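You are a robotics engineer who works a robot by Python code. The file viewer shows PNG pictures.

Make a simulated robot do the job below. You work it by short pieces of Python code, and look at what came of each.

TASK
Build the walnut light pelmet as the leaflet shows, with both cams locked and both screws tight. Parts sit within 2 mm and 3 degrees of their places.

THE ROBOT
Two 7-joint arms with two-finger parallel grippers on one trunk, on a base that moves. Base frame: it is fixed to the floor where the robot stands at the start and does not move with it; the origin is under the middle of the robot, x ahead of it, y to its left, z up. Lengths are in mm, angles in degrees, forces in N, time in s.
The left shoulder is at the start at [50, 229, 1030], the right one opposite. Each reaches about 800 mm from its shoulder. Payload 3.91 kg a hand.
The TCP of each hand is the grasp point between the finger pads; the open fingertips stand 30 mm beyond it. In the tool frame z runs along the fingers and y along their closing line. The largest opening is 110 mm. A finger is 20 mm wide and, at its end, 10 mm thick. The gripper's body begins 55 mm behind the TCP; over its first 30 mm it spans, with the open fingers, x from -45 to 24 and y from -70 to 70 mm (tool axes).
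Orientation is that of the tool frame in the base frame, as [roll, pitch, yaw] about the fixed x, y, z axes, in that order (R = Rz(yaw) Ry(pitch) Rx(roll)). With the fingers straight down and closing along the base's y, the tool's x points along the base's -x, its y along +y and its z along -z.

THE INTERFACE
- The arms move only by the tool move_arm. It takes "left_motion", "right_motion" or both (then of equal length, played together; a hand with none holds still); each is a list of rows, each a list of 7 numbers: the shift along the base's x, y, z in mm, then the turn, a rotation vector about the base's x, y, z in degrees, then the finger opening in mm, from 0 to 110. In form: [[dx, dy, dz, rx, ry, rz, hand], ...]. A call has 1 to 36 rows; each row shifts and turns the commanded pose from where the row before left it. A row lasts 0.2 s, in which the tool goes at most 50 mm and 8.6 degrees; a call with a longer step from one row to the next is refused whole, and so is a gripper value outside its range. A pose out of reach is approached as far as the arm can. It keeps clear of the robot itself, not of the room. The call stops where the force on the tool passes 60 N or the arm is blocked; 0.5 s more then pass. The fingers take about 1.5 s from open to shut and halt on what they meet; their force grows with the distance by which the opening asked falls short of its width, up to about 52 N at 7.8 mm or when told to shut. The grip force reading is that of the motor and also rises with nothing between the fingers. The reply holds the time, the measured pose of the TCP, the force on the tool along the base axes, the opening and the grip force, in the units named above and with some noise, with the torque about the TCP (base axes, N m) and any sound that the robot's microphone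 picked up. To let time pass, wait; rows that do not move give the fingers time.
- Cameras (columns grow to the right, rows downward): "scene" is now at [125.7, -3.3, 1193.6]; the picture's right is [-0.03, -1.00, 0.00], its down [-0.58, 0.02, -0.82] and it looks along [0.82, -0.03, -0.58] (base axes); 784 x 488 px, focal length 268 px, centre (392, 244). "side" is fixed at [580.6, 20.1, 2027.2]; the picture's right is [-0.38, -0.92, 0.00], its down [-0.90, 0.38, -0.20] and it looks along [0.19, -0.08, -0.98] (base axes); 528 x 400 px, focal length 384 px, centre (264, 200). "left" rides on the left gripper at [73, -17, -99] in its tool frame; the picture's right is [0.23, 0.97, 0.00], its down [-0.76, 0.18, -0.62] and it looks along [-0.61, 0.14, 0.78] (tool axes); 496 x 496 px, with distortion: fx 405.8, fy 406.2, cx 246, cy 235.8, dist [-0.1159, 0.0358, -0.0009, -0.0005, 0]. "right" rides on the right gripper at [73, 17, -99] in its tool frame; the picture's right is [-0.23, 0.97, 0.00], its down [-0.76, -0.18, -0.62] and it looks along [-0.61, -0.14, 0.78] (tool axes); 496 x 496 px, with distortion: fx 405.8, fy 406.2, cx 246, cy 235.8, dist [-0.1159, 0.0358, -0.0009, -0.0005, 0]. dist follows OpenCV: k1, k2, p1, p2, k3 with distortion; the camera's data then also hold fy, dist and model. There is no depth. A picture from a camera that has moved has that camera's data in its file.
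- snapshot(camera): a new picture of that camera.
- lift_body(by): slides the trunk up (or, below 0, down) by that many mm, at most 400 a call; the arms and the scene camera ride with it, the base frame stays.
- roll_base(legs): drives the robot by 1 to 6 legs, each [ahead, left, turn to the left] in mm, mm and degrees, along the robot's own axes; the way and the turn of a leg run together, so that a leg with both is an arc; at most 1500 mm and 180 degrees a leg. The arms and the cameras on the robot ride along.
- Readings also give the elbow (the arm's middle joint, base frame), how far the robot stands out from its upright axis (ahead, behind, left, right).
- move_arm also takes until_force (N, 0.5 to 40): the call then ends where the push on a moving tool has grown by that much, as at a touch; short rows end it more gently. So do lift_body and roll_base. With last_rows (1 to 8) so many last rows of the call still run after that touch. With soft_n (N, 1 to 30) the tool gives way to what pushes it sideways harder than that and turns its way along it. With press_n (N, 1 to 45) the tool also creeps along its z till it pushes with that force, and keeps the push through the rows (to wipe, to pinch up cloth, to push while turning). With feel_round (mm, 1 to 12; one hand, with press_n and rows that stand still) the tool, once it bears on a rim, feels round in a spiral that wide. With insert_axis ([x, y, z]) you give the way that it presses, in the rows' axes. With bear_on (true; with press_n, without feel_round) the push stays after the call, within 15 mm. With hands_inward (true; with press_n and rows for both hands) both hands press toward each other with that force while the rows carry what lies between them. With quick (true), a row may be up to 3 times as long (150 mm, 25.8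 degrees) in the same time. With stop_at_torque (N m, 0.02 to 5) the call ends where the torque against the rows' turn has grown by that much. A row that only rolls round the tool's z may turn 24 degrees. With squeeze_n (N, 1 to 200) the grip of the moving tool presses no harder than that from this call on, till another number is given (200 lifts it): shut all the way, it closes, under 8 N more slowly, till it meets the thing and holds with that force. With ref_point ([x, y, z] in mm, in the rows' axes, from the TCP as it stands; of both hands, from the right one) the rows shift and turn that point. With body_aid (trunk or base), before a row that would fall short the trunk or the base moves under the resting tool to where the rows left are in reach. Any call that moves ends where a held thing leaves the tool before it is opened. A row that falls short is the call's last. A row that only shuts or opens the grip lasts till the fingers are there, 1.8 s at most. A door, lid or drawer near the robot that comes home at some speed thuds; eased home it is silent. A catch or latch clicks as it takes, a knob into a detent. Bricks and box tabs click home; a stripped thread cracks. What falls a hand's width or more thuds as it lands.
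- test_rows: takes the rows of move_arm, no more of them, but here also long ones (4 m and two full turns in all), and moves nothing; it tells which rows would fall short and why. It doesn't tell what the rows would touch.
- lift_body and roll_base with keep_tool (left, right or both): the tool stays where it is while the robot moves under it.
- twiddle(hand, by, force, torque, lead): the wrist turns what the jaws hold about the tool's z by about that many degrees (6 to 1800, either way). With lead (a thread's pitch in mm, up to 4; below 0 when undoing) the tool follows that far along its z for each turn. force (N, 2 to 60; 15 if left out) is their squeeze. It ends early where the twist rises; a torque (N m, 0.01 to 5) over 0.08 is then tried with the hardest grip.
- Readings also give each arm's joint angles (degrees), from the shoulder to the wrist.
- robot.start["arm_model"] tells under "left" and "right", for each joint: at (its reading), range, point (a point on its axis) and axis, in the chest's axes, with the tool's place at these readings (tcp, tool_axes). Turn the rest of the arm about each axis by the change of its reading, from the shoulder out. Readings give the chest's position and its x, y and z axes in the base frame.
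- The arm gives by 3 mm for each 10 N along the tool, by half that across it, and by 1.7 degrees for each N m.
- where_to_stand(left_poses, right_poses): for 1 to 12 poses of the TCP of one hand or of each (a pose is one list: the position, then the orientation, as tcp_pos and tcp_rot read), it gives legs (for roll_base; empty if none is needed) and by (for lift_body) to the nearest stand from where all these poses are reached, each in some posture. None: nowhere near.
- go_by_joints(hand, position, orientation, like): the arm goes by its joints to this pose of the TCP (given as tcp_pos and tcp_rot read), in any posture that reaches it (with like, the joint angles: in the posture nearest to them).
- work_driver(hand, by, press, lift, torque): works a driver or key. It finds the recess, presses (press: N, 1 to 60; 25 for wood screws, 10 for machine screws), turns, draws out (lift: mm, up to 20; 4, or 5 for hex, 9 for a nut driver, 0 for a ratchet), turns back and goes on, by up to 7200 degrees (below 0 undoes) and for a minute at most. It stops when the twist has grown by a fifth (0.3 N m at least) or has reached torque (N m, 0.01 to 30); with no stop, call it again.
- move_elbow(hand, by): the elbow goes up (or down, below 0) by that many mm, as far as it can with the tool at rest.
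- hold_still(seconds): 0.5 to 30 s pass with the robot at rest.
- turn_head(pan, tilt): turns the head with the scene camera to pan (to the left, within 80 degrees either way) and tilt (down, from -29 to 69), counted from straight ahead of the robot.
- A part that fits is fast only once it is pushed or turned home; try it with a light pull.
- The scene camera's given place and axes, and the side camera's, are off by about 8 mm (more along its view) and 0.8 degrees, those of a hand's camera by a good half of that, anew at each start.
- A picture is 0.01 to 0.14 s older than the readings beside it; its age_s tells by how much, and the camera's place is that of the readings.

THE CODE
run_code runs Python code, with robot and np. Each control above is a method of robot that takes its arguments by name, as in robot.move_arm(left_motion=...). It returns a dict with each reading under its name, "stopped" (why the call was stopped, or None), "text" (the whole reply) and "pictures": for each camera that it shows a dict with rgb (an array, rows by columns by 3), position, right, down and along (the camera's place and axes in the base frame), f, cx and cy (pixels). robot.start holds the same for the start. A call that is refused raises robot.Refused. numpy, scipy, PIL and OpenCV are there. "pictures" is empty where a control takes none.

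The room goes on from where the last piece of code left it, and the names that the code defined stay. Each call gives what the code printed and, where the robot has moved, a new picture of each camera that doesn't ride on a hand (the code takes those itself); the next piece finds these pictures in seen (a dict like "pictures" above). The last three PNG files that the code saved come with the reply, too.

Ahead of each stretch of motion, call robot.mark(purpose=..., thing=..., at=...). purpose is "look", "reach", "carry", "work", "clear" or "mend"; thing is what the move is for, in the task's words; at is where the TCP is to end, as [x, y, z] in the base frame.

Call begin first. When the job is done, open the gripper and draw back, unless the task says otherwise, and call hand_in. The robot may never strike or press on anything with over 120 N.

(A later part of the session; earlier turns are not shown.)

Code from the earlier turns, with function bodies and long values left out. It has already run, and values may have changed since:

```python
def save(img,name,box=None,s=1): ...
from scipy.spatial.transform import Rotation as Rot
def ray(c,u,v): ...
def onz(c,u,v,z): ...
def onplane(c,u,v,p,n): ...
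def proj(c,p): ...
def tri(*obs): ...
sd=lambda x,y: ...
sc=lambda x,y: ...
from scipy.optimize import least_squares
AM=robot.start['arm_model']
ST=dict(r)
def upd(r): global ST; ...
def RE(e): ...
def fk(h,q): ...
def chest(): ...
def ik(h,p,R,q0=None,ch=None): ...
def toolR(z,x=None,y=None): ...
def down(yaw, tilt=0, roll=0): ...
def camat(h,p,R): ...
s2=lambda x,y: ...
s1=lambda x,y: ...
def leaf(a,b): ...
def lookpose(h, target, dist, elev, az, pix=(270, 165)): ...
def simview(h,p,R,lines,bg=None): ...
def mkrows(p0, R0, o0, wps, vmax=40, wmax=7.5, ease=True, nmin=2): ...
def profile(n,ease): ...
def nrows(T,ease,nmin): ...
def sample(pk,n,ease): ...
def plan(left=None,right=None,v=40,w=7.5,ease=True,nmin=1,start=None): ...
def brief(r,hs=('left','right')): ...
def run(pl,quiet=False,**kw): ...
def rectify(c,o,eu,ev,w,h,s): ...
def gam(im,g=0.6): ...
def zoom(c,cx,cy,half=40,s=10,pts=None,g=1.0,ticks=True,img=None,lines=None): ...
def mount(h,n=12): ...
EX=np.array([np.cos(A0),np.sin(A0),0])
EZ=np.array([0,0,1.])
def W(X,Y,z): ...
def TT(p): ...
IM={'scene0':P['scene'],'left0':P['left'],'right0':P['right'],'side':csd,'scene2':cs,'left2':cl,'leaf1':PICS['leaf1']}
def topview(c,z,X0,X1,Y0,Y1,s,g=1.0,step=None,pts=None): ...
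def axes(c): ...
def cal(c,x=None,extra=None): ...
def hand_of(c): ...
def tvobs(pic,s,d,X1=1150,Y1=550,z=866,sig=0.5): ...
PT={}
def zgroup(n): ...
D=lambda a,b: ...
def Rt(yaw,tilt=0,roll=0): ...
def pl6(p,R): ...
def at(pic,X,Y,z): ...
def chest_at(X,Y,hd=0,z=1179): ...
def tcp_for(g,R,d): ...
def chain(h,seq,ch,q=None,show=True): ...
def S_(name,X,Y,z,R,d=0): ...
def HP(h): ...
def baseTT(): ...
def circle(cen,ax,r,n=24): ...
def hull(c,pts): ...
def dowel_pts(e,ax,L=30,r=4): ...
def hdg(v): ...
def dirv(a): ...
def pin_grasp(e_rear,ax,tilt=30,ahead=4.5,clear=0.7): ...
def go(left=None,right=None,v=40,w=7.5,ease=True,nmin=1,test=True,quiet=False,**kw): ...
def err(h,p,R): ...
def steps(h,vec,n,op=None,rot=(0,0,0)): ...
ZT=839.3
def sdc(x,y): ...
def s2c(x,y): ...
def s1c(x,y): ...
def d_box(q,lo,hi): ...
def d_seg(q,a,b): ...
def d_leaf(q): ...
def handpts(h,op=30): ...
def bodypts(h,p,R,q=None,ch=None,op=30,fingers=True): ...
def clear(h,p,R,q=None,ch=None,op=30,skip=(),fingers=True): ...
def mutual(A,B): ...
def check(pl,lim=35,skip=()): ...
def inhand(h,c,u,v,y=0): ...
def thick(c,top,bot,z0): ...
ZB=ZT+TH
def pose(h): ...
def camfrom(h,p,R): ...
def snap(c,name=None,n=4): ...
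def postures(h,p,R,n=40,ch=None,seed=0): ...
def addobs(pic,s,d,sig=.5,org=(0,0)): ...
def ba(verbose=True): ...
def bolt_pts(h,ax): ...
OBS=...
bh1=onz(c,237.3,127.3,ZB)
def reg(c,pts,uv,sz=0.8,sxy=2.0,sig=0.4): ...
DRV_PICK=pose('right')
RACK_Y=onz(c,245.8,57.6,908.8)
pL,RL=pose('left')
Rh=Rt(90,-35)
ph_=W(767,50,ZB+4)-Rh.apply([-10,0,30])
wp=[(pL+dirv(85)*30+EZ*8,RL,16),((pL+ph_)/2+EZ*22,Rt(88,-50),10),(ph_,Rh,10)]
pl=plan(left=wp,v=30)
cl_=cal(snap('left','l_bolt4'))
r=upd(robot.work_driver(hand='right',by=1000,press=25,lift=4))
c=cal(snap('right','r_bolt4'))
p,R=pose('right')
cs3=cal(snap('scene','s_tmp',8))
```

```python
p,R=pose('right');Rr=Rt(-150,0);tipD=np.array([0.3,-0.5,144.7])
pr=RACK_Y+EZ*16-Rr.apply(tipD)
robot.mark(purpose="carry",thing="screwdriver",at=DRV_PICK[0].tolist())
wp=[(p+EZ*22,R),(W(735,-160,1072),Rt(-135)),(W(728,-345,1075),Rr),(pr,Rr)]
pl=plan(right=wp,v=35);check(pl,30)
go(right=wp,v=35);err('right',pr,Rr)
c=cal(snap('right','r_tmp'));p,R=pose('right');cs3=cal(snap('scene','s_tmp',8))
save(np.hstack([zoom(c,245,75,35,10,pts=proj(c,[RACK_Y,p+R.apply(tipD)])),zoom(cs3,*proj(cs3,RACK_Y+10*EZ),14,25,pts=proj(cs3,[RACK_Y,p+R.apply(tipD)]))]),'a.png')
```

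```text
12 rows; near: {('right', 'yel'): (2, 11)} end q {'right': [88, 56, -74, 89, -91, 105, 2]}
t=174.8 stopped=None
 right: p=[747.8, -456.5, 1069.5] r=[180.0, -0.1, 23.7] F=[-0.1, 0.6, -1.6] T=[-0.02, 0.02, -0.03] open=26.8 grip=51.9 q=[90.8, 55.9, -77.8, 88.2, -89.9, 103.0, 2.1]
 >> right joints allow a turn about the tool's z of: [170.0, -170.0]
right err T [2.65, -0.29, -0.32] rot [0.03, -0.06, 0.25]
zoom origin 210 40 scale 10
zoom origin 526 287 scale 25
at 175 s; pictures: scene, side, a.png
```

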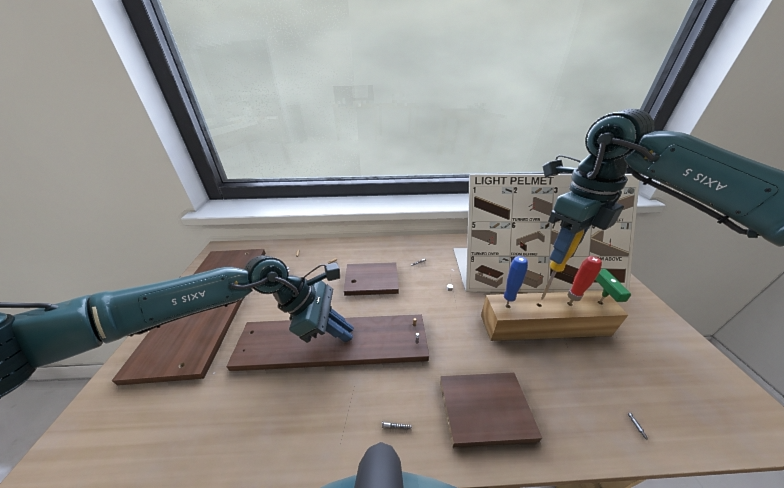

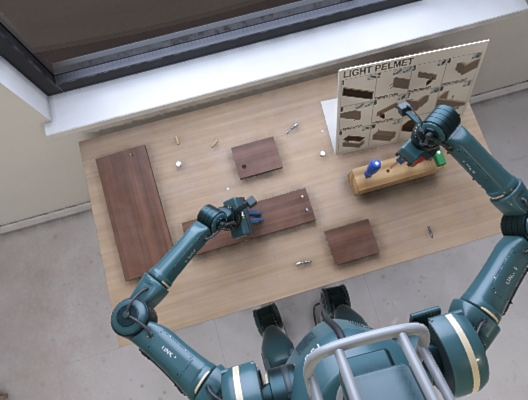

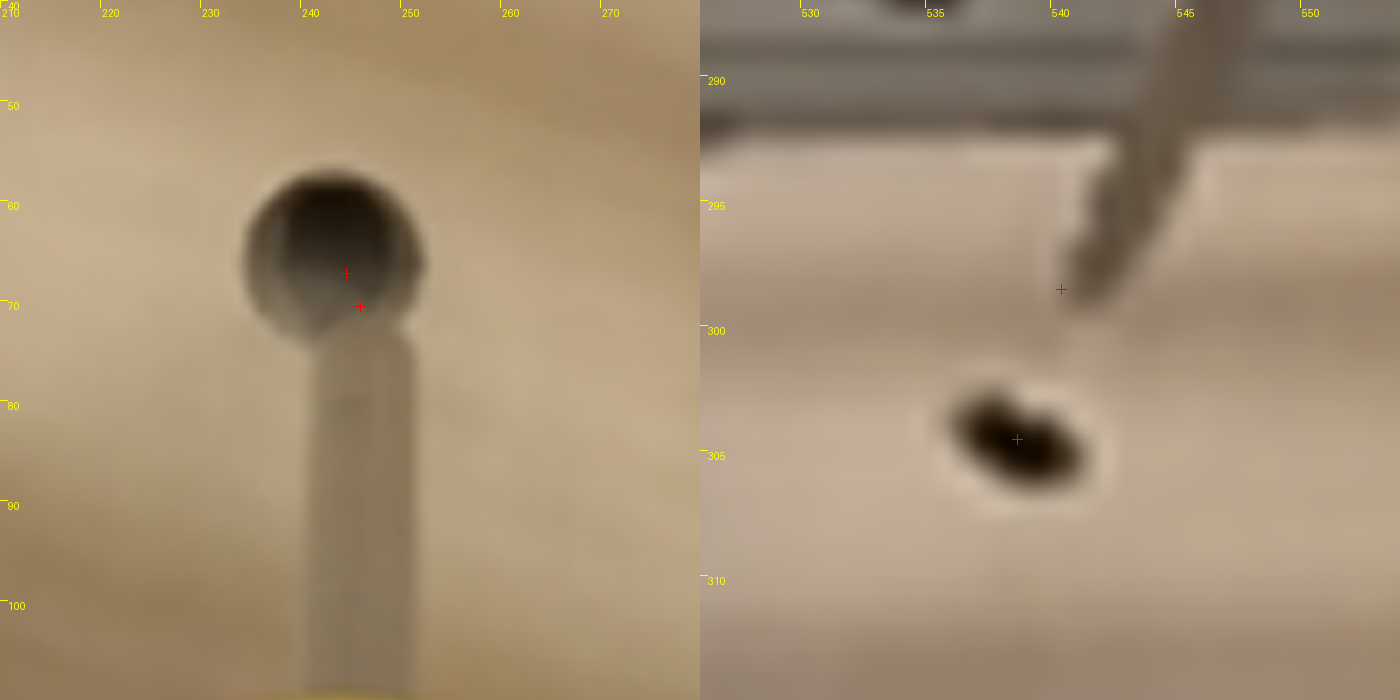

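```python
hq=onz(c,243.4,65.7,908.8);tq=onplane(c,246.3,71.3,p+R.apply([0,0,145]),R.apply([0,0,1]));d=hq-tq;print(TT(d));d[2]=0
dz=DRV_PICK[0][2]+1.5-p[2]
r=run({'right_motion':steps('right',d-EZ*6,2)+steps('right',[0,0,dz+6],15)},until_force=12)
```

```text
[ -1.7   1.5 -15.4]
t=178.5 stopped=None
 right: p=[745.5, -453.6, 992.3] r=[180.0, 0.0, 23.8] F=[-0.2, 0.8, -0.8] T=[-0.01, -0.03, 0.0] open=26.8 grip=52.2 q=[82.5, 57.3, -80.2, 90.7, -94.0, 93.7, 2.7]
 >> right joints allow a turn about the tool's z of: [170.0, -170.0]
at 179 s; pictures: scene, side
```

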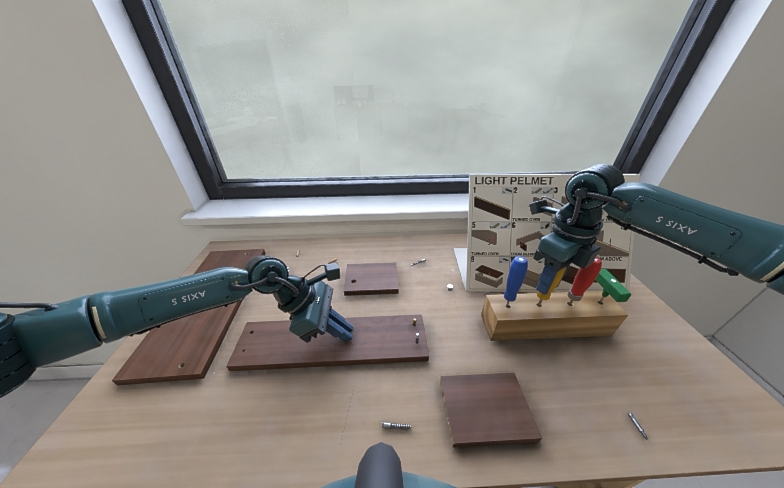

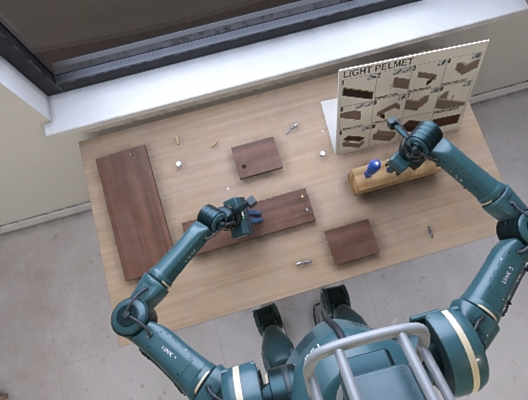

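```python
robot.mark(purpose="clear",thing="screwdriver",at=(pose('right')[0]+EZ*110).tolist())
run({'right_motion':steps('right',[0,0,-1],1,46)+steps('right',[0,0,10],1,48)+steps('right',[0,0,100],3,48)})
Bc={k:PT['b'+k].copy() for k in ('FL','BL','BR','FR')}
for k in Bc: print(k,TT(Bc[k]))
jm=(Bc['FL']+Bc['BL'])/2;bm=(Bc['FR']+Bc['BR'])/2;bdir=(jm-bm)/np.linalg.norm(jm-bm);print(hdg(bdir))
def panel_grasp(jm,bdir,g=55,t=20,clear=1.2):
    R=Rt(hdg(bdir),t);cen=jm-bdir*g;cen[2]=ZT+9      # pad's middle meets the panel's mid-plane
    c1=cen-bdir*(10/np.cos(np.radians(t))+0);c1[2]=ZT+clear;c1=c1+bdir*((9-clear)*np.tan(np.radians(t)))
    return c1-R.apply([10,0,30]),R
gB,RB=panel_grasp(jm,bdir);hB=gB-RB.apply([0,0,70])
pL,RL=pose('left')
wp=[(pL+EZ*50,RL,40),(W(660,-130,985),Rt(90,0),110),(hB,RB,110),(gB,RB,110)]
pl=plan(left=wp);check(pl,40);print(robot.test_rows(**pl)['text'])
```

```text
t=180.1 stopped=None
 right: p=[743.3, -454.4, 1103.2] r=[180.0, -0.1, 23.4] F=[0.0, 0.0, 0.3] T=[0.01, 0.02, 0.0] open=47.8 grip=0.1 q=[93.3, 55.1, -75.8, 87.7, -88.7, 106.9, 2.9]
 >> right joints allow a turn about the tool's z of: [170.0, -170.0]
FL [ 565.  -137.5  857.1]
BL [ 672.2 -136.1  857.1]
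BR [ 673.4 -278.6  857.1]
FR [ 566.8 -278.9  857.1]
90.59909922360586
14 rows; near: {('left', 'table'): (1, 14)} end q {'left': [64, -23, -90, 66, -116, 108, 0]}
left hand would fall short: row 11 (row 11: joint 2 at its end (1 is at the shoulder); short by 25.0 mm and 4.0 degrees; no clear posture reaches the last pose from here; it does with the base -71.0 mm ahead and -71.0 to the left; it does with the tool turned by [-12.0, -9.0, -4.0] degrees about the base axes; with body_aid the robot looks for a place from which the rows are in reach)
at 180 s; pictures: scene, side
```

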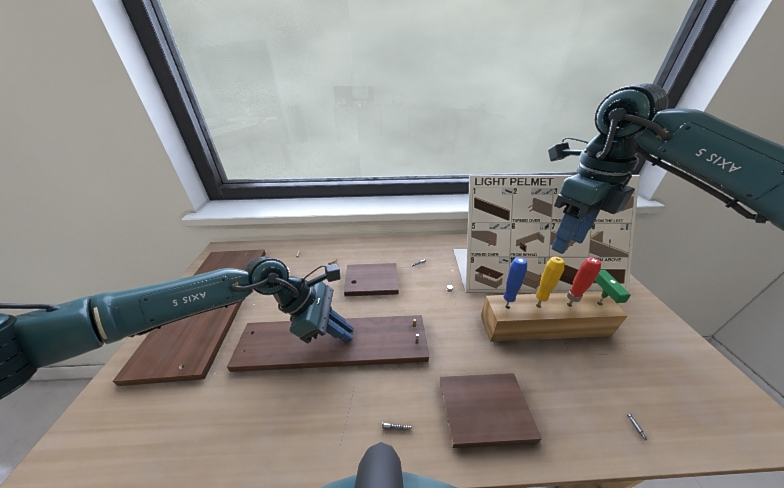

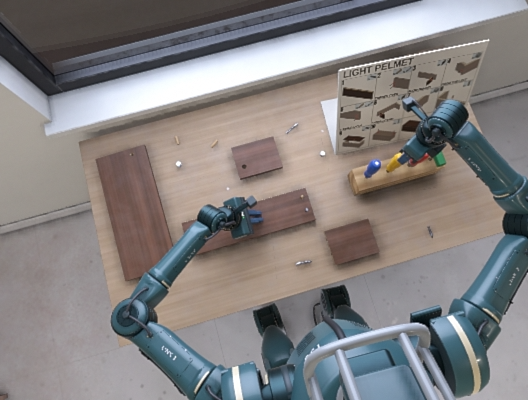

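```python
def best_margin(h,p,R,ch,q0,n=3):
    lo,hi=np.array(AM[h]['range']).T;cp,cR=ch;pl=cR.T@(np.array(p)-cp);Rl=cR.T@R.as_matrix()
    def f(q):
        a,b,_=fk(h,q);m=np.minimum(q-lo,hi-q);return np.r_[a-pl,Rot.from_matrix(b@Rl.T).as_rotvec()*300,np.maximum(0,25-m)*0.05,(q-q0)*0.002]
    s=least_squares(f,np.clip(q0,lo+1,hi-1),bounds=(lo,hi),max_nfev=40);q=s.x
    return np.linalg.norm(s.fun[:6]),np.minimum(q-lo,hi-q).min(),q
def PS(X,Y,z,R,d=0): return tcp_for(W(X,Y,z),R,d),R
tasks=[('left','Bhov',(hB,RB),[70,-10,-90,70,-110,100,0]),('left','Bpick',(gB,RB),[70,-10,-90,70,-110,100,0]),('left','Bset',PS(767,-101,915,Rt(90,-70),22),[55,30,-76,86,-60,42,-72]),('left','P1',PS(575,-200,915,Rt(45,-70),22),[55,10,-76,76,-56,70,-80]),
('right','cam2',PS(914,-205,847,Rt(76,-15),27),[90,10,-100,40,-95,70,120]),('right','camin',PS(557,-193,881,Rt(-135,-70),27),[60,80,-130,130,-100,-30,-40]),('right','drvup',PS(792,-367,1100,Rt(-150)),[93,55,-76,88,-89,107,3]),('right','drive',PS(557,-193,881,Rt(-135,-90),150),[48,91,-140,114,-130,-80,-22])]
for X,Y,hd,z in ((298,-31,0,1179),(310,-110,0,1179),(320,-130,0,1179),(320,-130,0,1130),(280,-130,10,1179),(330,-100,-10,1179)):
    ch=chest_at(X,Y,hd,z);out=[]
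    for h,n,(p_,R_),q0 in tasks:
        e,m,q=best_margin(h,p_,R_,ch,np.array(q0,float));out.append(f'{n}:{e:.0f}/{m:.0f}')
    print((X,Y,hd,z),' '.join(out))
```

```text
(298, -31, 0, 1179) Bhov:40/0 Bpick:21/0 Bset:0/52 P1:0/30 cam2:0/25 camin:0/4 drvup:0/25 drive:0/25
(310, -110, 0, 1179) Bhov:0/4 Bpick:0/8 Bset:0/51 P1:0/45 cam2:0/12 camin:0/1 drvup:0/25 drive:0/19
(320, -130, 0, 1179) Bhov:0/8 Bpick:0/12 Bset:0/49 P1:0/45 cam2:0/13 camin:0/0 drvup:0/25 drive:0/18
(320, -130, 0, 1130) Bhov:0/8 Bpick:0/12 Bset:0/44 P1:0/40 cam2:0/17 camin:40/0 drvup:0/25 drive:0/8
(280, -130, 10, 1179) Bhov:4/0 Bpick:0/2 Bset:0/47 P1:0/33 cam2:0/22 camin:0/0 drvup:0/24 drive:0/18
(330, -100, -10, 1179) Bhov:0/12 Bpick:0/16 Bset:0/38 P1:0/37 cam2:14/0 camin:0/2 drvup:0/25 drive:0/18
at 180 s; pictures: none, as the robot has not moved
```

```python
for X,Y,hd,z in ((230,-100,0,1179),(210,-100,0,1179),(220,-80,-10,1179),(200,-80,-15,1179)):
    ch=chest_at(X,Y,hd,z);out=[]
    for h,n,(p_,R_),q0 in tasks:
        e,m,q=best_margin(h,p_,R_,ch,np.array(q0,float));out.append(f'{n}:{e:.0f}/{m:.0f}')
    print((X,Y,hd,z),' '.join(out))
CAM2=W(914.3,-205.5,ZT)
def cam_grasp(base,yaw,t,c1h=5.5,off=4.5):
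    # t>0: lowest pad corner is the camera side one; the cam's axis passes 'off' mm inside of it
    R=Rt(yaw,t);sg=1 if t>=0 else -1
    c1=np.array(base)-sg*dirv(yaw)*off+EZ*c1h
    return c1-R.apply([10*sg,0,30]),R
gC,RC=cam_grasp(CAM2,76,-15,2.0,8);hC=gC-RC.apply([0,0,45])
p,R=pose('right')
wp=[(W(810,-220,1100),Rt(-215,-5),40),(W(880,-180,1000),Rt(-275,-15),28),(hC,RC,28),(gC,RC,26)]
pl=plan(right=wp);check(pl,40);print(robot.test_rows(**pl)['text'])
```

```text
(230, -100, 0, 1179) Bhov:0/2 Bpick:0/6 Bset:0/52 P1:0/36 cam2:61/6 camin:0/7 drvup:0/25 drive:0/19
(210, -100, 0, 1179) Bhov:0/1 Bpick:0/5 Bset:0/48 P1:0/34 cam2:77/6 camin:0/9 drvup:0/24 drive:0/20
(220, -80, -10, 1179) Bhov:0/10 Bpick:0/15 Bset:0/64 P1:0/42 cam2:98/4 camin:0/13 drvup:0/24 drive:0/22
(200, -80, -15, 1179) Bhov:0/17 Bpick:0/21 Bset:0/66 P1:0/42 cam2:132/0 camin:0/19 drvup:4/6 drive:0/25
23 rows; near: {('right', 'table'): (2, 23), ('right', 'leaf'): (22, 23), ('right', 'blue'): (32, 7), ('right', 'yel'): (33, 3)} end q {'right': [77, 1, -89, 23, -108, 88, 128]}
every row is in reach
at 180 s; pictures: scene, side
```

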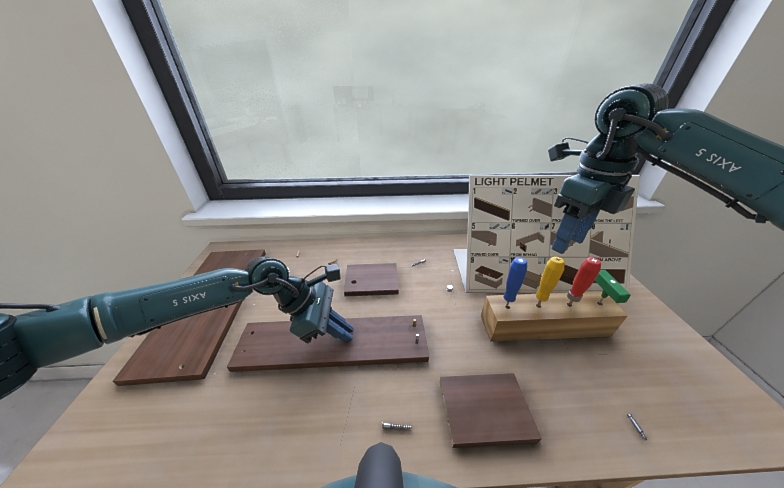

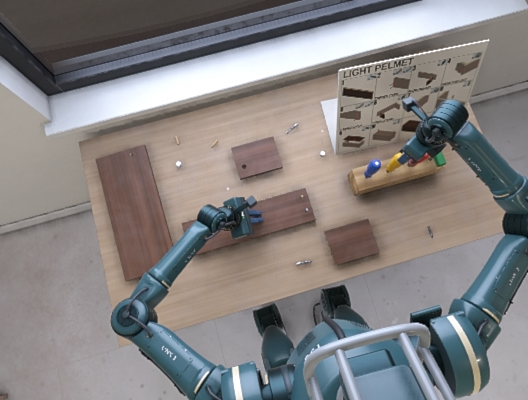

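```python
robot.mark(purpose="reach",thing="cam",at=gC.tolist())
go(right=wp[:3]);err('right',hC,RC);print(TT(ST['right_elbow']))
c=cal(snap('right','r_cam2a'));p,R=pose('right');print(clear('right',p,R,np.array(ST['right_joint angles'])))
save(zoom(c,*proj(c,CAM2+6*EZ),40,12,lines=[proj(c,circle(CAM2+12*EZ,EZ,7.5))],g=1.3),'a.png');save(c['rgb'],'b.png',(0,0,496,360),2.5)
```

```text
t=184.9 stopped=None
 right: p=[892.8, -290.8, 913.6] r=[179.8, -14.9, -110.4] F=[-0.3, 0.4, -0.4] T=[-0.01, 0.04, 0.04] open=28.0 grip=0.2 q=[81.8, 0.8, -90.6, 25.5, -104.3, 92.0, 129.4]
 >> right joints allow a turn about the tool's z of: [40.0, -300.0]
right err T [0.64, 0.18, -2.45] rot [0.11, 0.12, 0.02]
[ 655.4 -247.  1139.5]
{'table': 42.98129548387192, 'rack': 89.89247537354538, 'leaf': 33.21764378910734, 'green': 234.98764264098116, 'blue': 63.2109694502892, 'yel': 115.69007903076331, 'red': 172.88045107690036}
zoom origin 207 83 scale 12
at 185 s; pictures: scene, side, a.png, b.png
```

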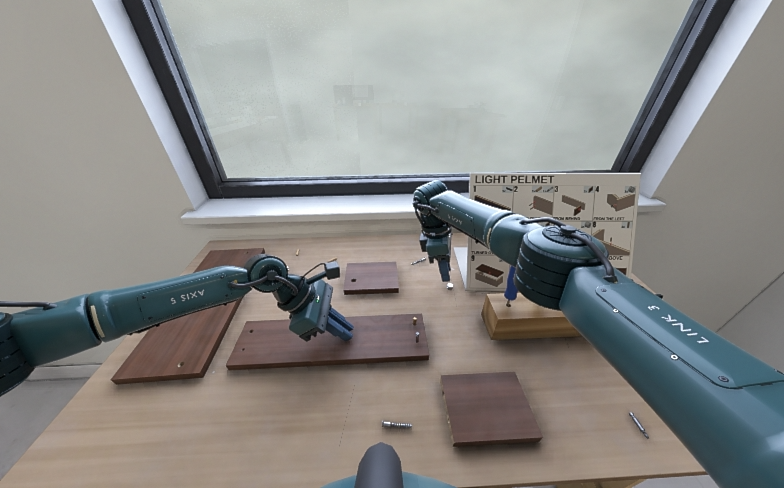

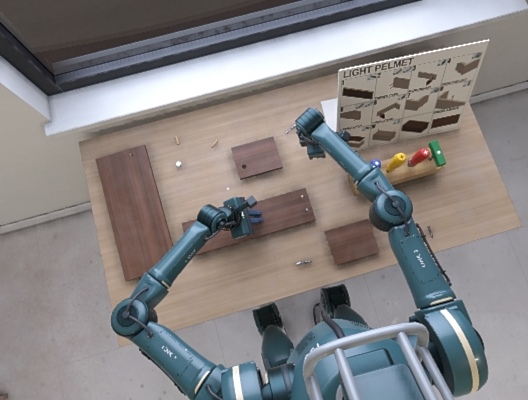

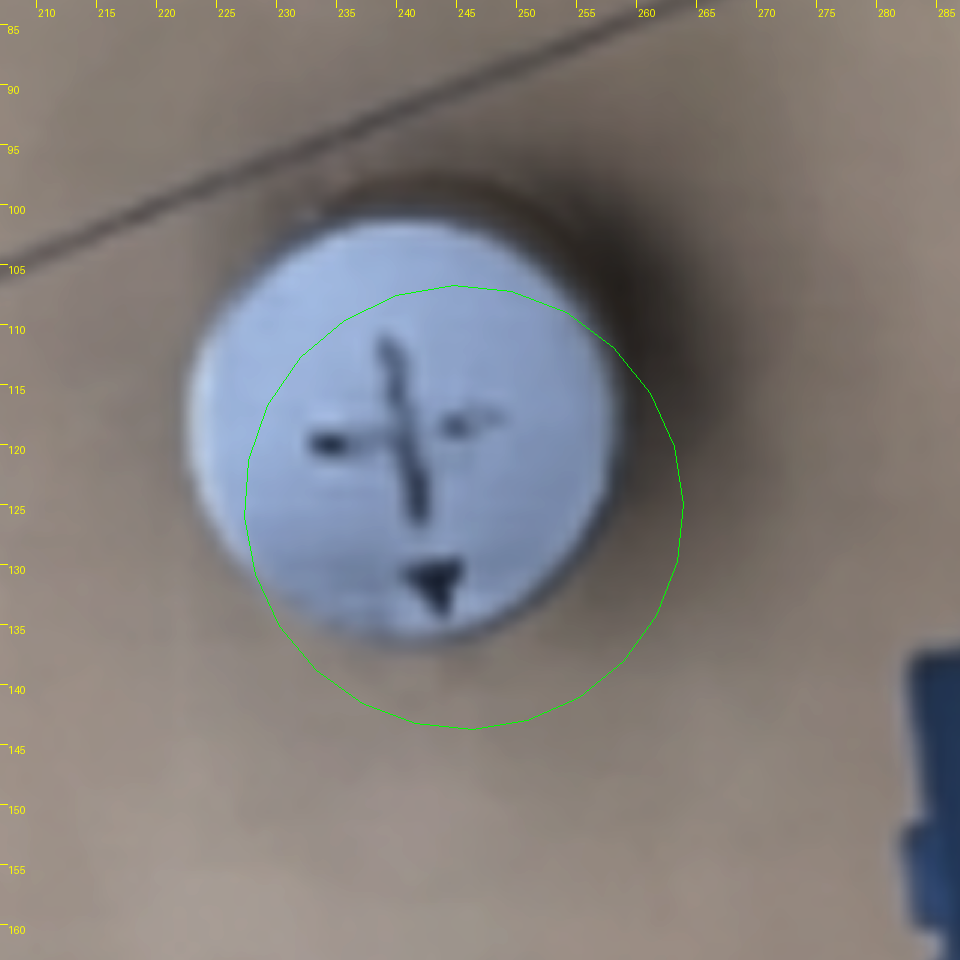

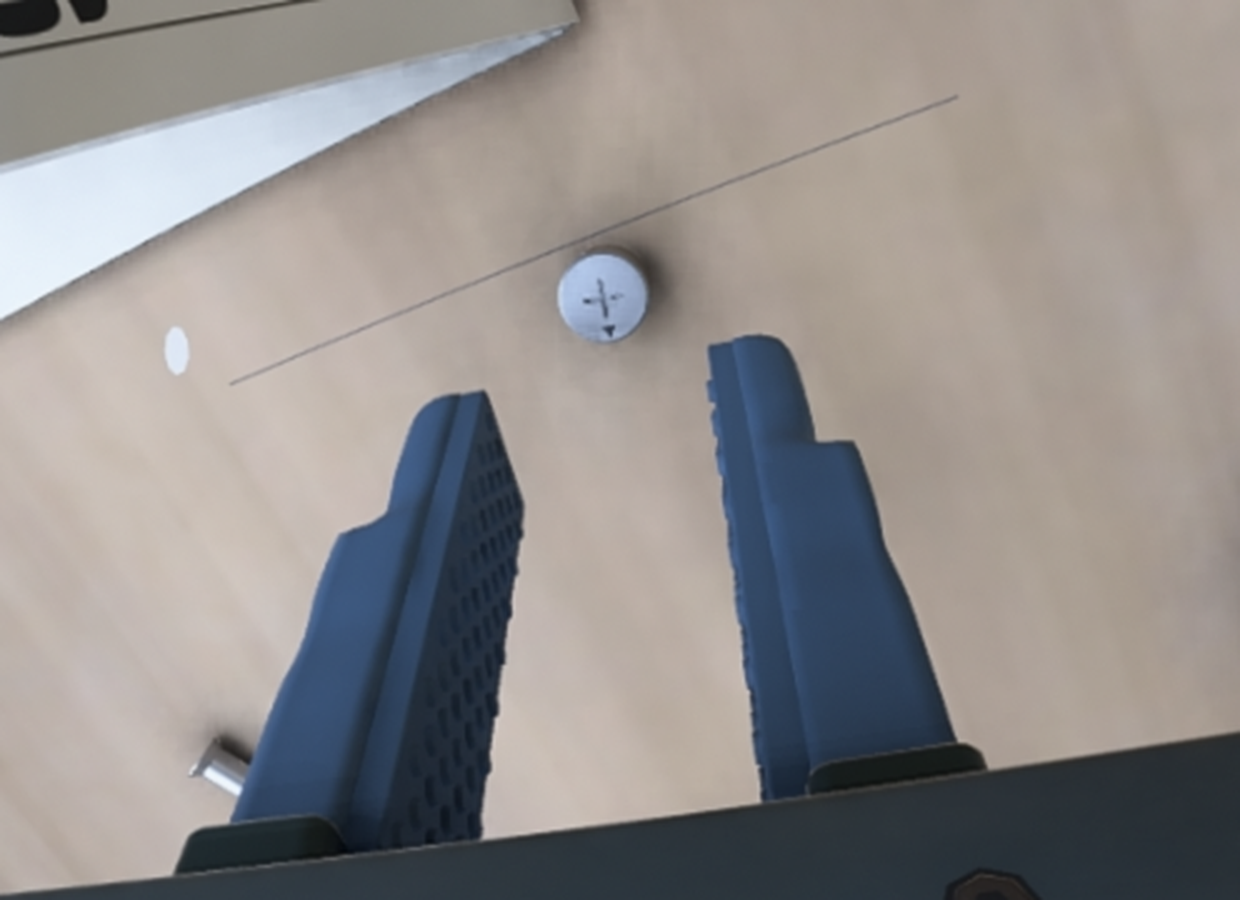

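```python
OBS+=[('r_cam2a','free_cam2',240.6,118.8,.4),('r_cam2a','sp4',177/2.5-.3,350.5/2.5-.3,.5)]
OBS[:]=[o for o in OBS if o[0]!='l_bh1' or True]
ba(False);print(TT(PT['free_cam2']))
c=cal(IM['r_cam2a']);HC=PT['free_cam2'][2]-ZT;print('cam height',HC)
ct=onz(c,240.6,118.8,ZT+12.5);mk=onz(c,243.6,133,ZT+12.5);print(TT(ct),hdg(mk-ct),'dia',np.linalg.norm(onz(c,222.6,118.8,ZT+12.5)-onz(c,258.6,118.8,ZT+12.5)))
```

```text
left [0.05, 0.03, 0.17, 2.2, 0.32, 4.39] +- [0.09, 0.09, 0.07, 0.27, 0.38, 0.42]
right [-0.37, -0.04, -0.98, 1.19, -0.8, 9.28] +- [0.11, 0.1, 0.08, 0.27, 0.43, 0.41]
scene [-0.63, 0.08, 0.33, 0.98, 0.63, -13.21] +- [0.13, 0.14, 0.1, 1.74, 1.55, 1.13]
side [0.26, 0.14, -0.49, -1.16, -0.25, 1.38] +- [0.23, 0.23, 0.14, 4.59, 4.44, 2.04]
{'ztab': 839.29, 'th': 17.96, 'gap': 0.8, 'ztip': 29.62, 'hw': 9.73} [0.39, 0.1, 0.08, 0.42, 0.06]
[ 915.3 -208.5  851.3]
cam height 11.973663785927783
[ 914.9 -208.8  851.8] 76.04468195665986 dia 14.652203043937313
at 185 s; pictures: none, as the robot has not moved
```

```python
CAM2=onz(c,240.6,118.8,ZT+12)-12*EZ
gC,RC=cam_grasp(CAM2,76,-15,2.5,8)
go(right=[(gC-RC.apply([0,0,15]),RC,26),(gC,RC,24)],v=10,until_force=5);err('right',gC,RC)
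c=cal(snap('right','r_cam2b'));p,R=pose('right');save(zoom(c,245,175,(60,50),8),'a.png')
for sp in ((640,-385),(630,-380),(650,-420)):
    g_,R_=cam_grasp(W(*sp,ZT),-135,20);print(sp,{k:round(v) for k,v in clear('right',g_,R_,op=24).items()})
```

```text
t=187.0 stopped=None
 right: p=[887.7, -306.3, 874.0] r=[-179.7, -14.8, -110.5] F=[0.2, 0.0, -0.5] T=[0.0, 0.02, -0.03] open=24.4 grip=0.0 q=[78.3, 2.6, -91.5, 26.3, -105.2, 87.8, 129.4]
 >> right joints allow a turn about the tool's z of: [40.0, -300.0]
right err T [-0.25, -0.92, 0.86] rot [0.05, -0.31, 0.03]
zoom origin 185 125 scale 8
(640, -385) {'table': 6, 'rack': 11, 'leaf': 162, 'green': 78, 'blue': 12, 'yel': 25, 'red': 55}
(630, -380) {'table': 6, 'rack': 15, 'leaf': 171, 'green': 88, 'blue': 20, 'yel': 36, 'red': 67}
(650, -420) {'table': 6, 'rack': 9, 'leaf': 152, 'green': 45, 'blue': 24, 'yel': -2, 'red': 34}
at 187 s; pictures: scene, side, a.png
```

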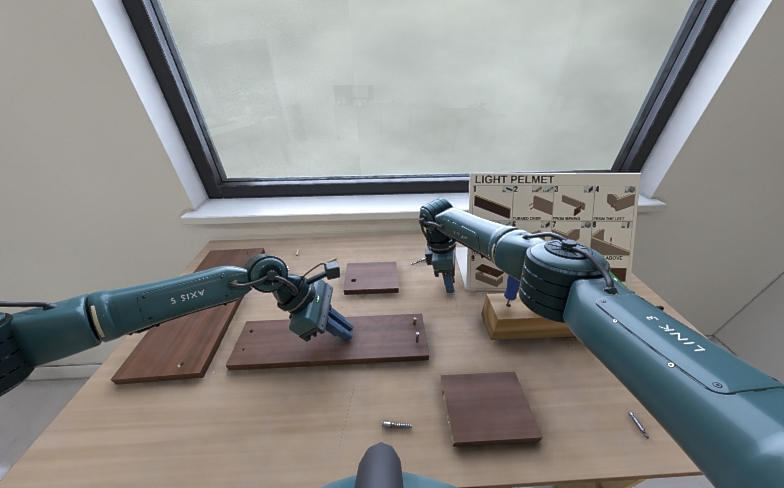

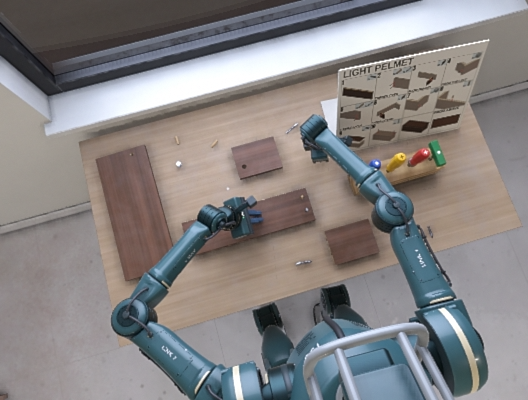

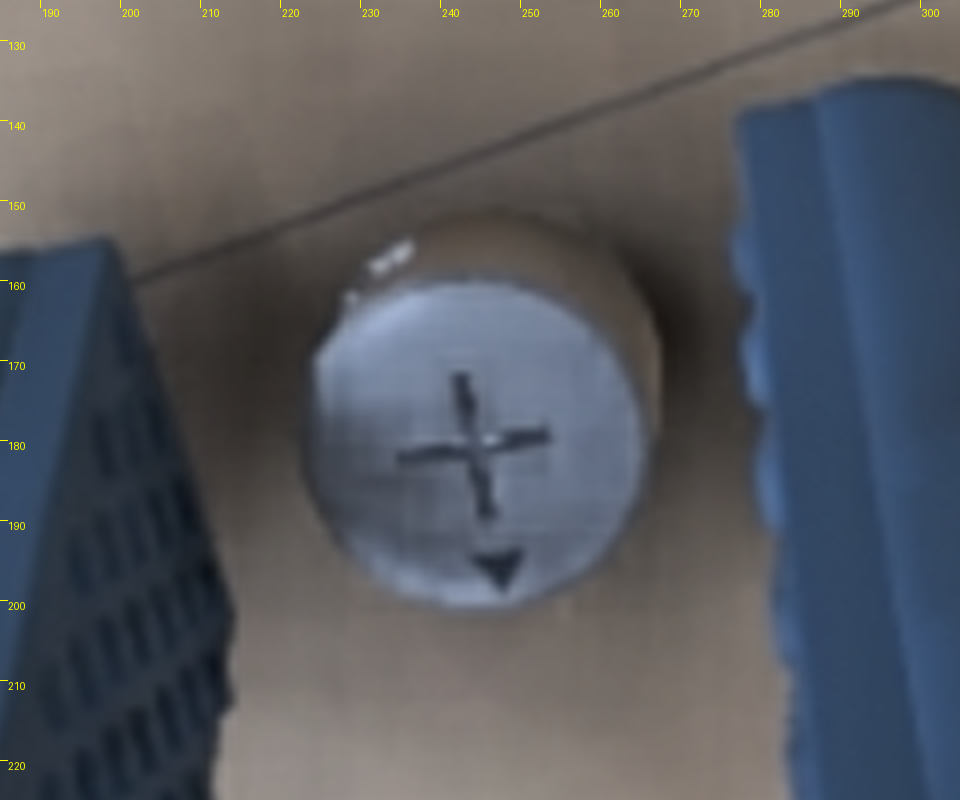

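```python
r=run({'right_motion':steps('right',[0,0,0],3,0)},squeeze_n=25)
p,R=pose('right');camB=R.inv().apply(onz(c,244.2,180.8,ZT+12)-12*EZ-p);camB[1]=0;print('cam base in hand',camB)
SPOT=W(618,-368,ZT);Rs=Rt(-135,-15);ps=SPOT-Rs.apply(camB)
wp=[(p-R.apply([0,0,50]),R),(W(830,-170,990),Rt(-265,-15)),(W(700,-215,1020),Rt(-200,-15)),(W(630,-340,960),Rt(-145,-15)),(ps+EZ*25,Rs),(ps+EZ*4,Rs)]
pl=plan(right=wp);check(pl,45);print(robot.test_rows(**pl)['text'])
```

```text
t=188.5 stopped=None
 right: p=[888.0, -306.5, 874.2] r=[-179.7, -14.8, -110.5] F=[-0.3, 0.3, -0.2] T=[0.0, 0.0, 0.0] open=12.5 grip=23.2 q=[78.3, 2.5, -91.5, 26.1, -105.2, 87.8, 129.3]
 >> right joints allow a turn about the tool's z of: [40.0, -300.0]
cam base in hand [-3.2  0.  35.5]
25 rows; near: {('right', 'table'): (8, 25), ('right', 'leaf'): (20, 1)} end q {'right': [75, 92, -102, 129, -106, 54, -5]}
every row is in reach
at 189 s; pictures: scene, side
```

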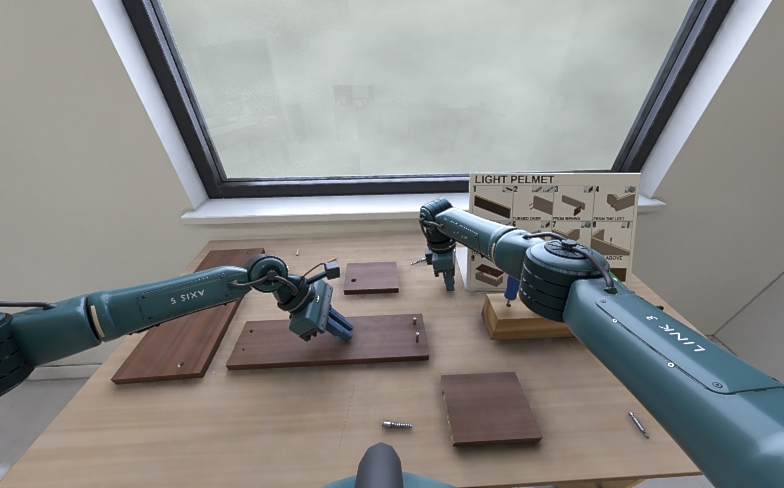

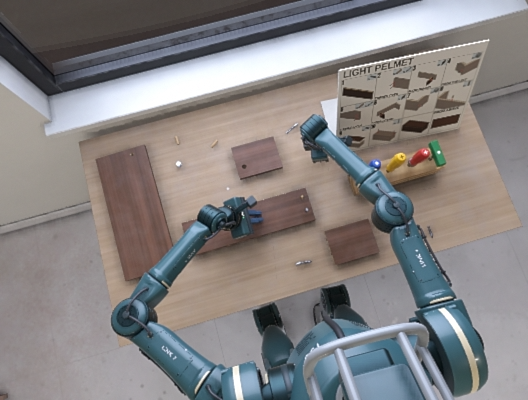

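```python
robot.mark(purpose="carry",thing="cam",at=ps.tolist())
go(right=wp);err('right',ps+EZ*4,Rs)
r=run({'right_motion':steps('right',[0,0,-8],10)},until_force=2.5)
p,R=pose('right');base=p+R.apply(camB);print('cam base',TT(base));base[2]=ZT
gC2,RC2=cam_grasp(base,-135,20,5.5,5)
robot.mark(purpose="reach",thing="cam",at=gC2.tolist())
run({'right_motion':steps('right',[0,0,0],1,24)},quiet=True)
gm,Rm=cam_grasp(base,-135,0.01,7,10)
go(right=[(gm,Rm,24),(gC2,RC2,24)],w=6);err('right',gC2,RC2)
c=cal(snap('right','r_cam2c'));p,R=pose('right');save(zoom(c,245,160,(60,50),8,lines=[proj(c,circle(base+12*EZ,EZ,7.35)),proj(c,circle(base,EZ,7.35))]),'a.png')
```

```text
t=194.0 stopped=None
 right: p=[567.2, -435.9, 879.2] r=[179.7, -15.0, 38.7] F=[-0.2, 0.3, 0.0] T=[-0.03, 0.0, 0.01] open=12.5 grip=22.9 q=[69.5, 91.2, -98.0, 129.2, -107.8, 53.1, -3.9]
 >> right joints allow a turn about the tool's z of: [170.0, -160.0]
right err T [-0.67, 2.74, 0.56] rot [-0.22, -0.22, 0.11]
t=195.7 stopped=stopped in row 6 (right hand): the force on the tool changed by as much as was asked; the commanded pose now lies on the row's line, as far along as the tool got
 right: p=[568.4, -437.3, 874.7] r=[179.7, -15.0, 38.6] F=[0.1, -0.2, 1.2] T=[0.01, -0.02, -0.01] open=12.5 grip=22.8 q=[69.2, 90.8, -98.1, 128.6, -107.9, 52.7, -4.0]
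 >> right joints allow a turn about the tool's z of: [170.0, -160.0] | stopped in row 6 (right hand): the force on the tool changed by as much as was asked; the commanded pose now lies on the row's line, as far along as the tool got
cam base [ 618.7 -366.3  839.8]
t=198.2 stopped=None
 right: p=[576.6, -430.2, 877.8] r=[-179.8, 20.1, 38.3] F=[0.4, 0.3, 0.1] T=[0.0, 0.01, 0.04] open=23.6 grip=0.0 q=[73.4, 65.9, -96.5, 117.2, -103.1, 93.9, 8.7]
 >> right joints allow a turn about the tool's z of: [160.0, -180.0]
right err T [-0.89, -0.69, 0.95] rot [0.11, 0.19, -0.24]
zoom origin 185 110 scale 8
at 198 s; pictures: scene, side, a.png
```

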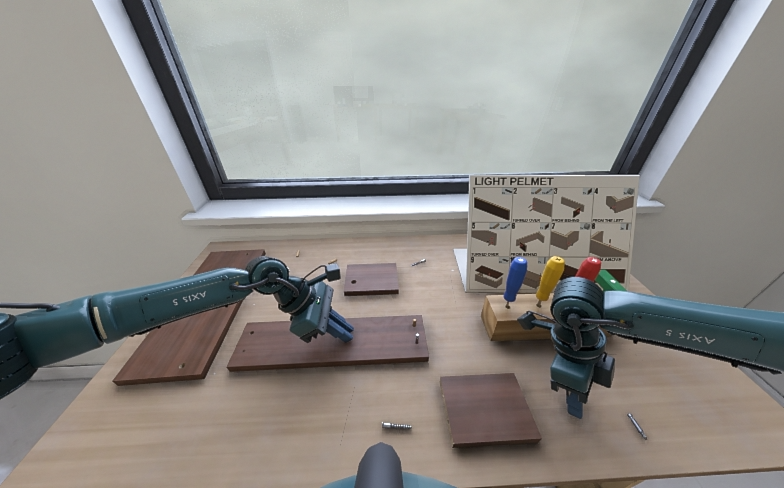

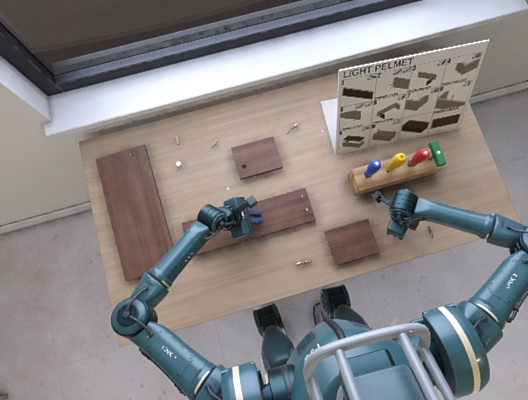

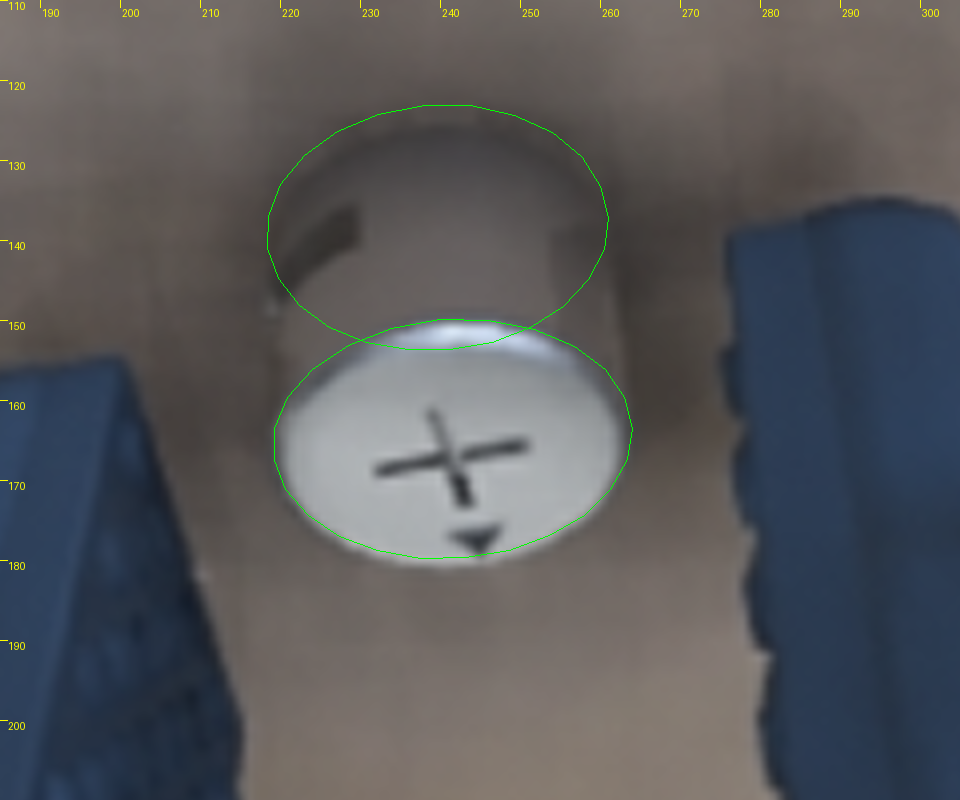

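```python
ct=onz(c,241.3,167.2,ZT+12);c1=p+R.apply([10,0,30]);print('corner height',c1[2]-ZT,'axis from corner',(ct-c1)@dirv(-135),'side',R.inv().apply(ct-p))
d=-EZ*1.2+dirv(-135)*((ct-c1)@dirv(-135)-5)
r=run({'right_motion':steps('right',d,1,20)+steps('right',[0,0,0],3,0)},squeeze_n=30)
c=cal(snap('right','r_cam2d'));p,R=pose('right');save(zoom(c,245,160,(60,50),8),'a.png');CAMPICK=(p,R)
print((p+R.apply([10,0,30]))[2]-ZT)
```

```text
corner height 6.453520216560605 axis from corner 4.604139550421946 side [ 3.8 -0.  26.4]
t=199.4 stopped=None
 right: p=[576.8, -429.9, 877.4] r=[180.0, 19.8, 38.3] F=[0.1, 0.5, 1.3] T=[0.02, 0.02, -0.02] open=12.6 grip=25.9 q=[73.3, 65.9, -96.6, 117.3, -103.5, 93.8, 9.0]
 >> right joints allow a turn about the tool's z of: [160.0, -180.0]
zoom origin 185 110 scale 8
6.10289040357884
at 199 s; pictures: scene, side, a.png
```

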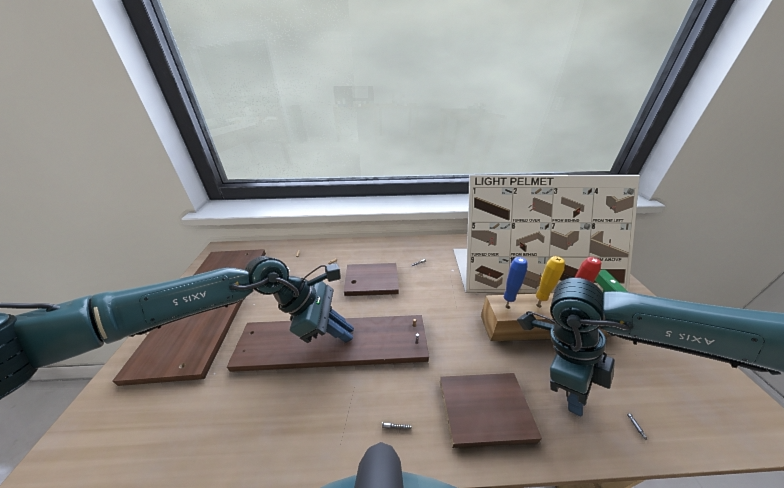

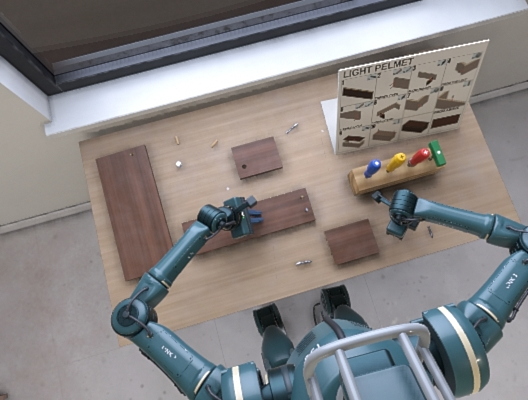

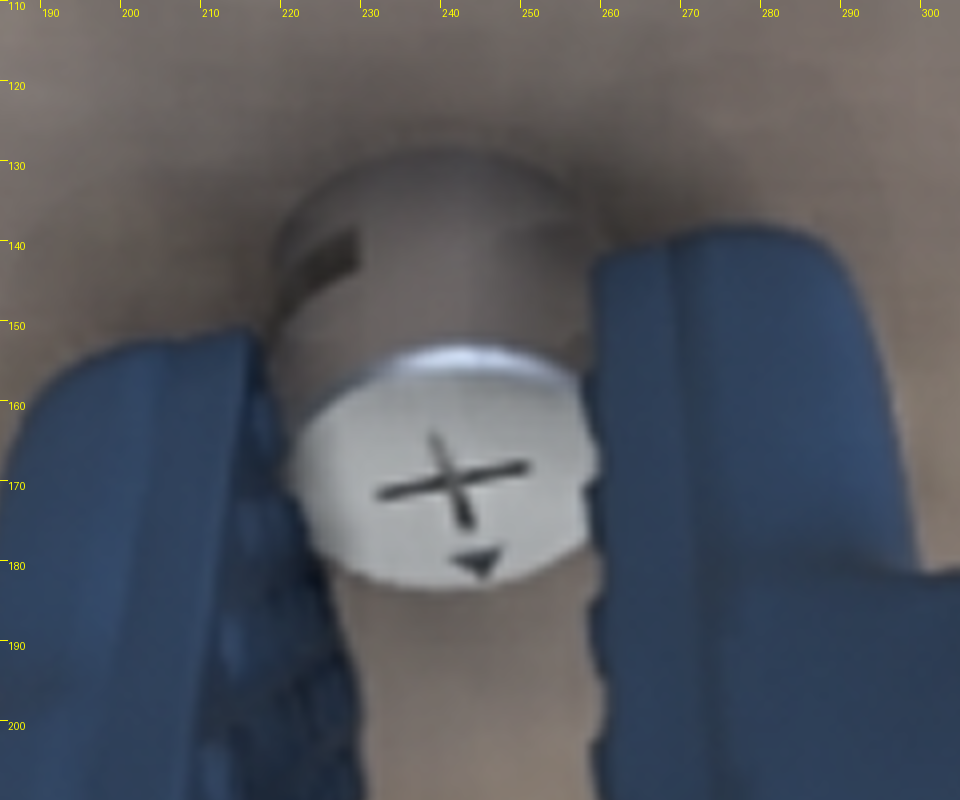

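```python
camTop=R.inv().apply(onz(c,241.5,170.0,ZT+12)-p);print(camTop,inhand('right',None,241.5,170.0));camTop[1]=0
CAX=np.array([np.sin(np.radians(20)),0,np.cos(np.radians(20))])
def roll_to(X,Y,hd,**kw):
    (x,y),h=baseTT();d=np.array([X-x,Y-y]);a=-np.radians(h+(hd-h)/2);t=np.radians(hd-h);k=1 if abs(t)<1e-3 else (t/2)/np.sin(t/2)
    leg=[k*(d[0]*np.cos(a)-d[1]*np.sin(a)),k*(d[0]*np.sin(a)+d[1]*np.cos(a)),hd-h]
    r=upd(robot.roll_base(legs=[[float(v) for v in leg]],**kw));brief(r);print('base',baseTT());return r
robot.mark(purpose="reach",thing="end panel",at=gB.tolist())
pL,RL=pose('left')
go(right=[(p+EZ*40,R),(p+EZ*85+EX*20,Rt(-135,-25))],left=[(pL+EZ*40,RL,40),(pL+EZ*95,Rt(100,-5),110)])
roll_to(220,-80,-10)
pL,RL=pose('left');wp=[(hB,RB,110)]
pl=plan(left=wp+[(gB,RB)]);check(pl,50);print(robot.test_rows(**pl)['text'])
```

```text
[ 2.7 -0.2 26.4] [ 3.4  0.  25.1]
t=202.2 stopped=None
 left: p=[769.1, -28.3, 971.8] r=[179.8, -4.5, -86.4] F=[0.5, -0.7, 0.0] T=[0.0, 0.01, 0.02] open=110.1 grip=0.0 q=[90.8, 31.0, -95.5, 96.7, -88.6, 80.6, -14.4]
 right: p=[597.8, -432.1, 961.3] r=[-180.0, -24.8, 38.8] F=[-0.1, 0.4, 0.5] T=[0.03, -0.02, 0.03] open=12.6 grip=26.2 q=[75.0, 96.3, -87.6, 130.9, -92.0, 55.1, -12.1]
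 >> left joints allow a turn about the tool's z of: [150.0, -190.0] | right joints allow a turn about the tool's z of: [180.0, -160.0]
t=203.7 stopped=None
 left: p=[684.4, -153.4, 973.1] r=[179.8, -4.5, -96.7] F=[-0.9, -0.3, 0.0] T=[0.01, 0.01, 0.0] open=110.1 grip=0.0 q=[90.8, 31.0, -95.5, 96.7, -88.6, 80.5, -14.4]
 right: p=[443.8, -518.9, 961.7] r=[180.0, -24.7, 28.6] F=[0.1, -1.0, -1.2] T=[0.01, 0.02, 0.01] open=12.6 grip=26.3 q=[75.0, 96.3, -87.7, 130.9, -92.0, 55.0, -12.1]
base (array([222.1, -83.4]), -10.3)
9 rows; near: {('left', 'table'): (1, 9)} end q {'left': [83, -8, -108, 69, -91, 92, 0]}
every row is in reach
at 204 s; pictures: scene, side
```

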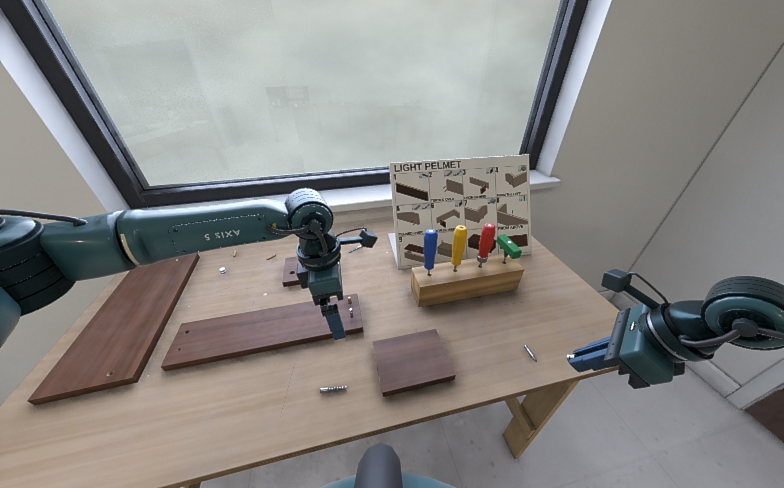

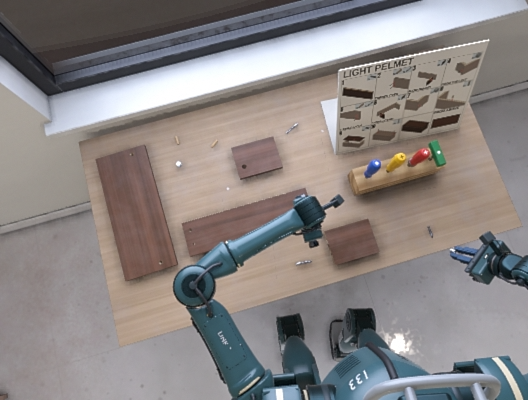

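```python
c0=cal(snap('left','l_pass1'));save(c0['rgb'],'a.png',(0,0,496,360),2.5)
go(left=wp);err('left',hB,RB)
c=cal(snap('left','l_B1',6))
def boxlines(c,cs,n=10):
    return [proj(c,np.linspace(cs[i],cs[(i+1)%len(cs)],n)) for i in range(len(cs))]
Bq=[Bc[k] for k in ('FL','BL','BR','FR')]
save(zoom(c,248,150,(248,150),3,lines=boxlines(c,Bq)),'b.png')
```

```text
t=205.4 stopped=None
 left: p=[590.9, -292.9, 937.2] r=[179.9, 20.1, -95.8] F=[-0.7, 0.9, -0.4] T=[0.02, -0.01, 0.01] open=110.1 grip=0.0 q=[89.5, -11.1, -102.3, 67.1, -85.8, 98.6, -1.1]
 >> left joints allow a turn about the tool's z of: [170.0, -170.0]
left err T [0.7, 0.52, -0.4] rot [0.03, 0.17, 0.1]
zoom origin 0 0 scale 3
at 205 s; pictures: scene, side, a.png, b.png
```

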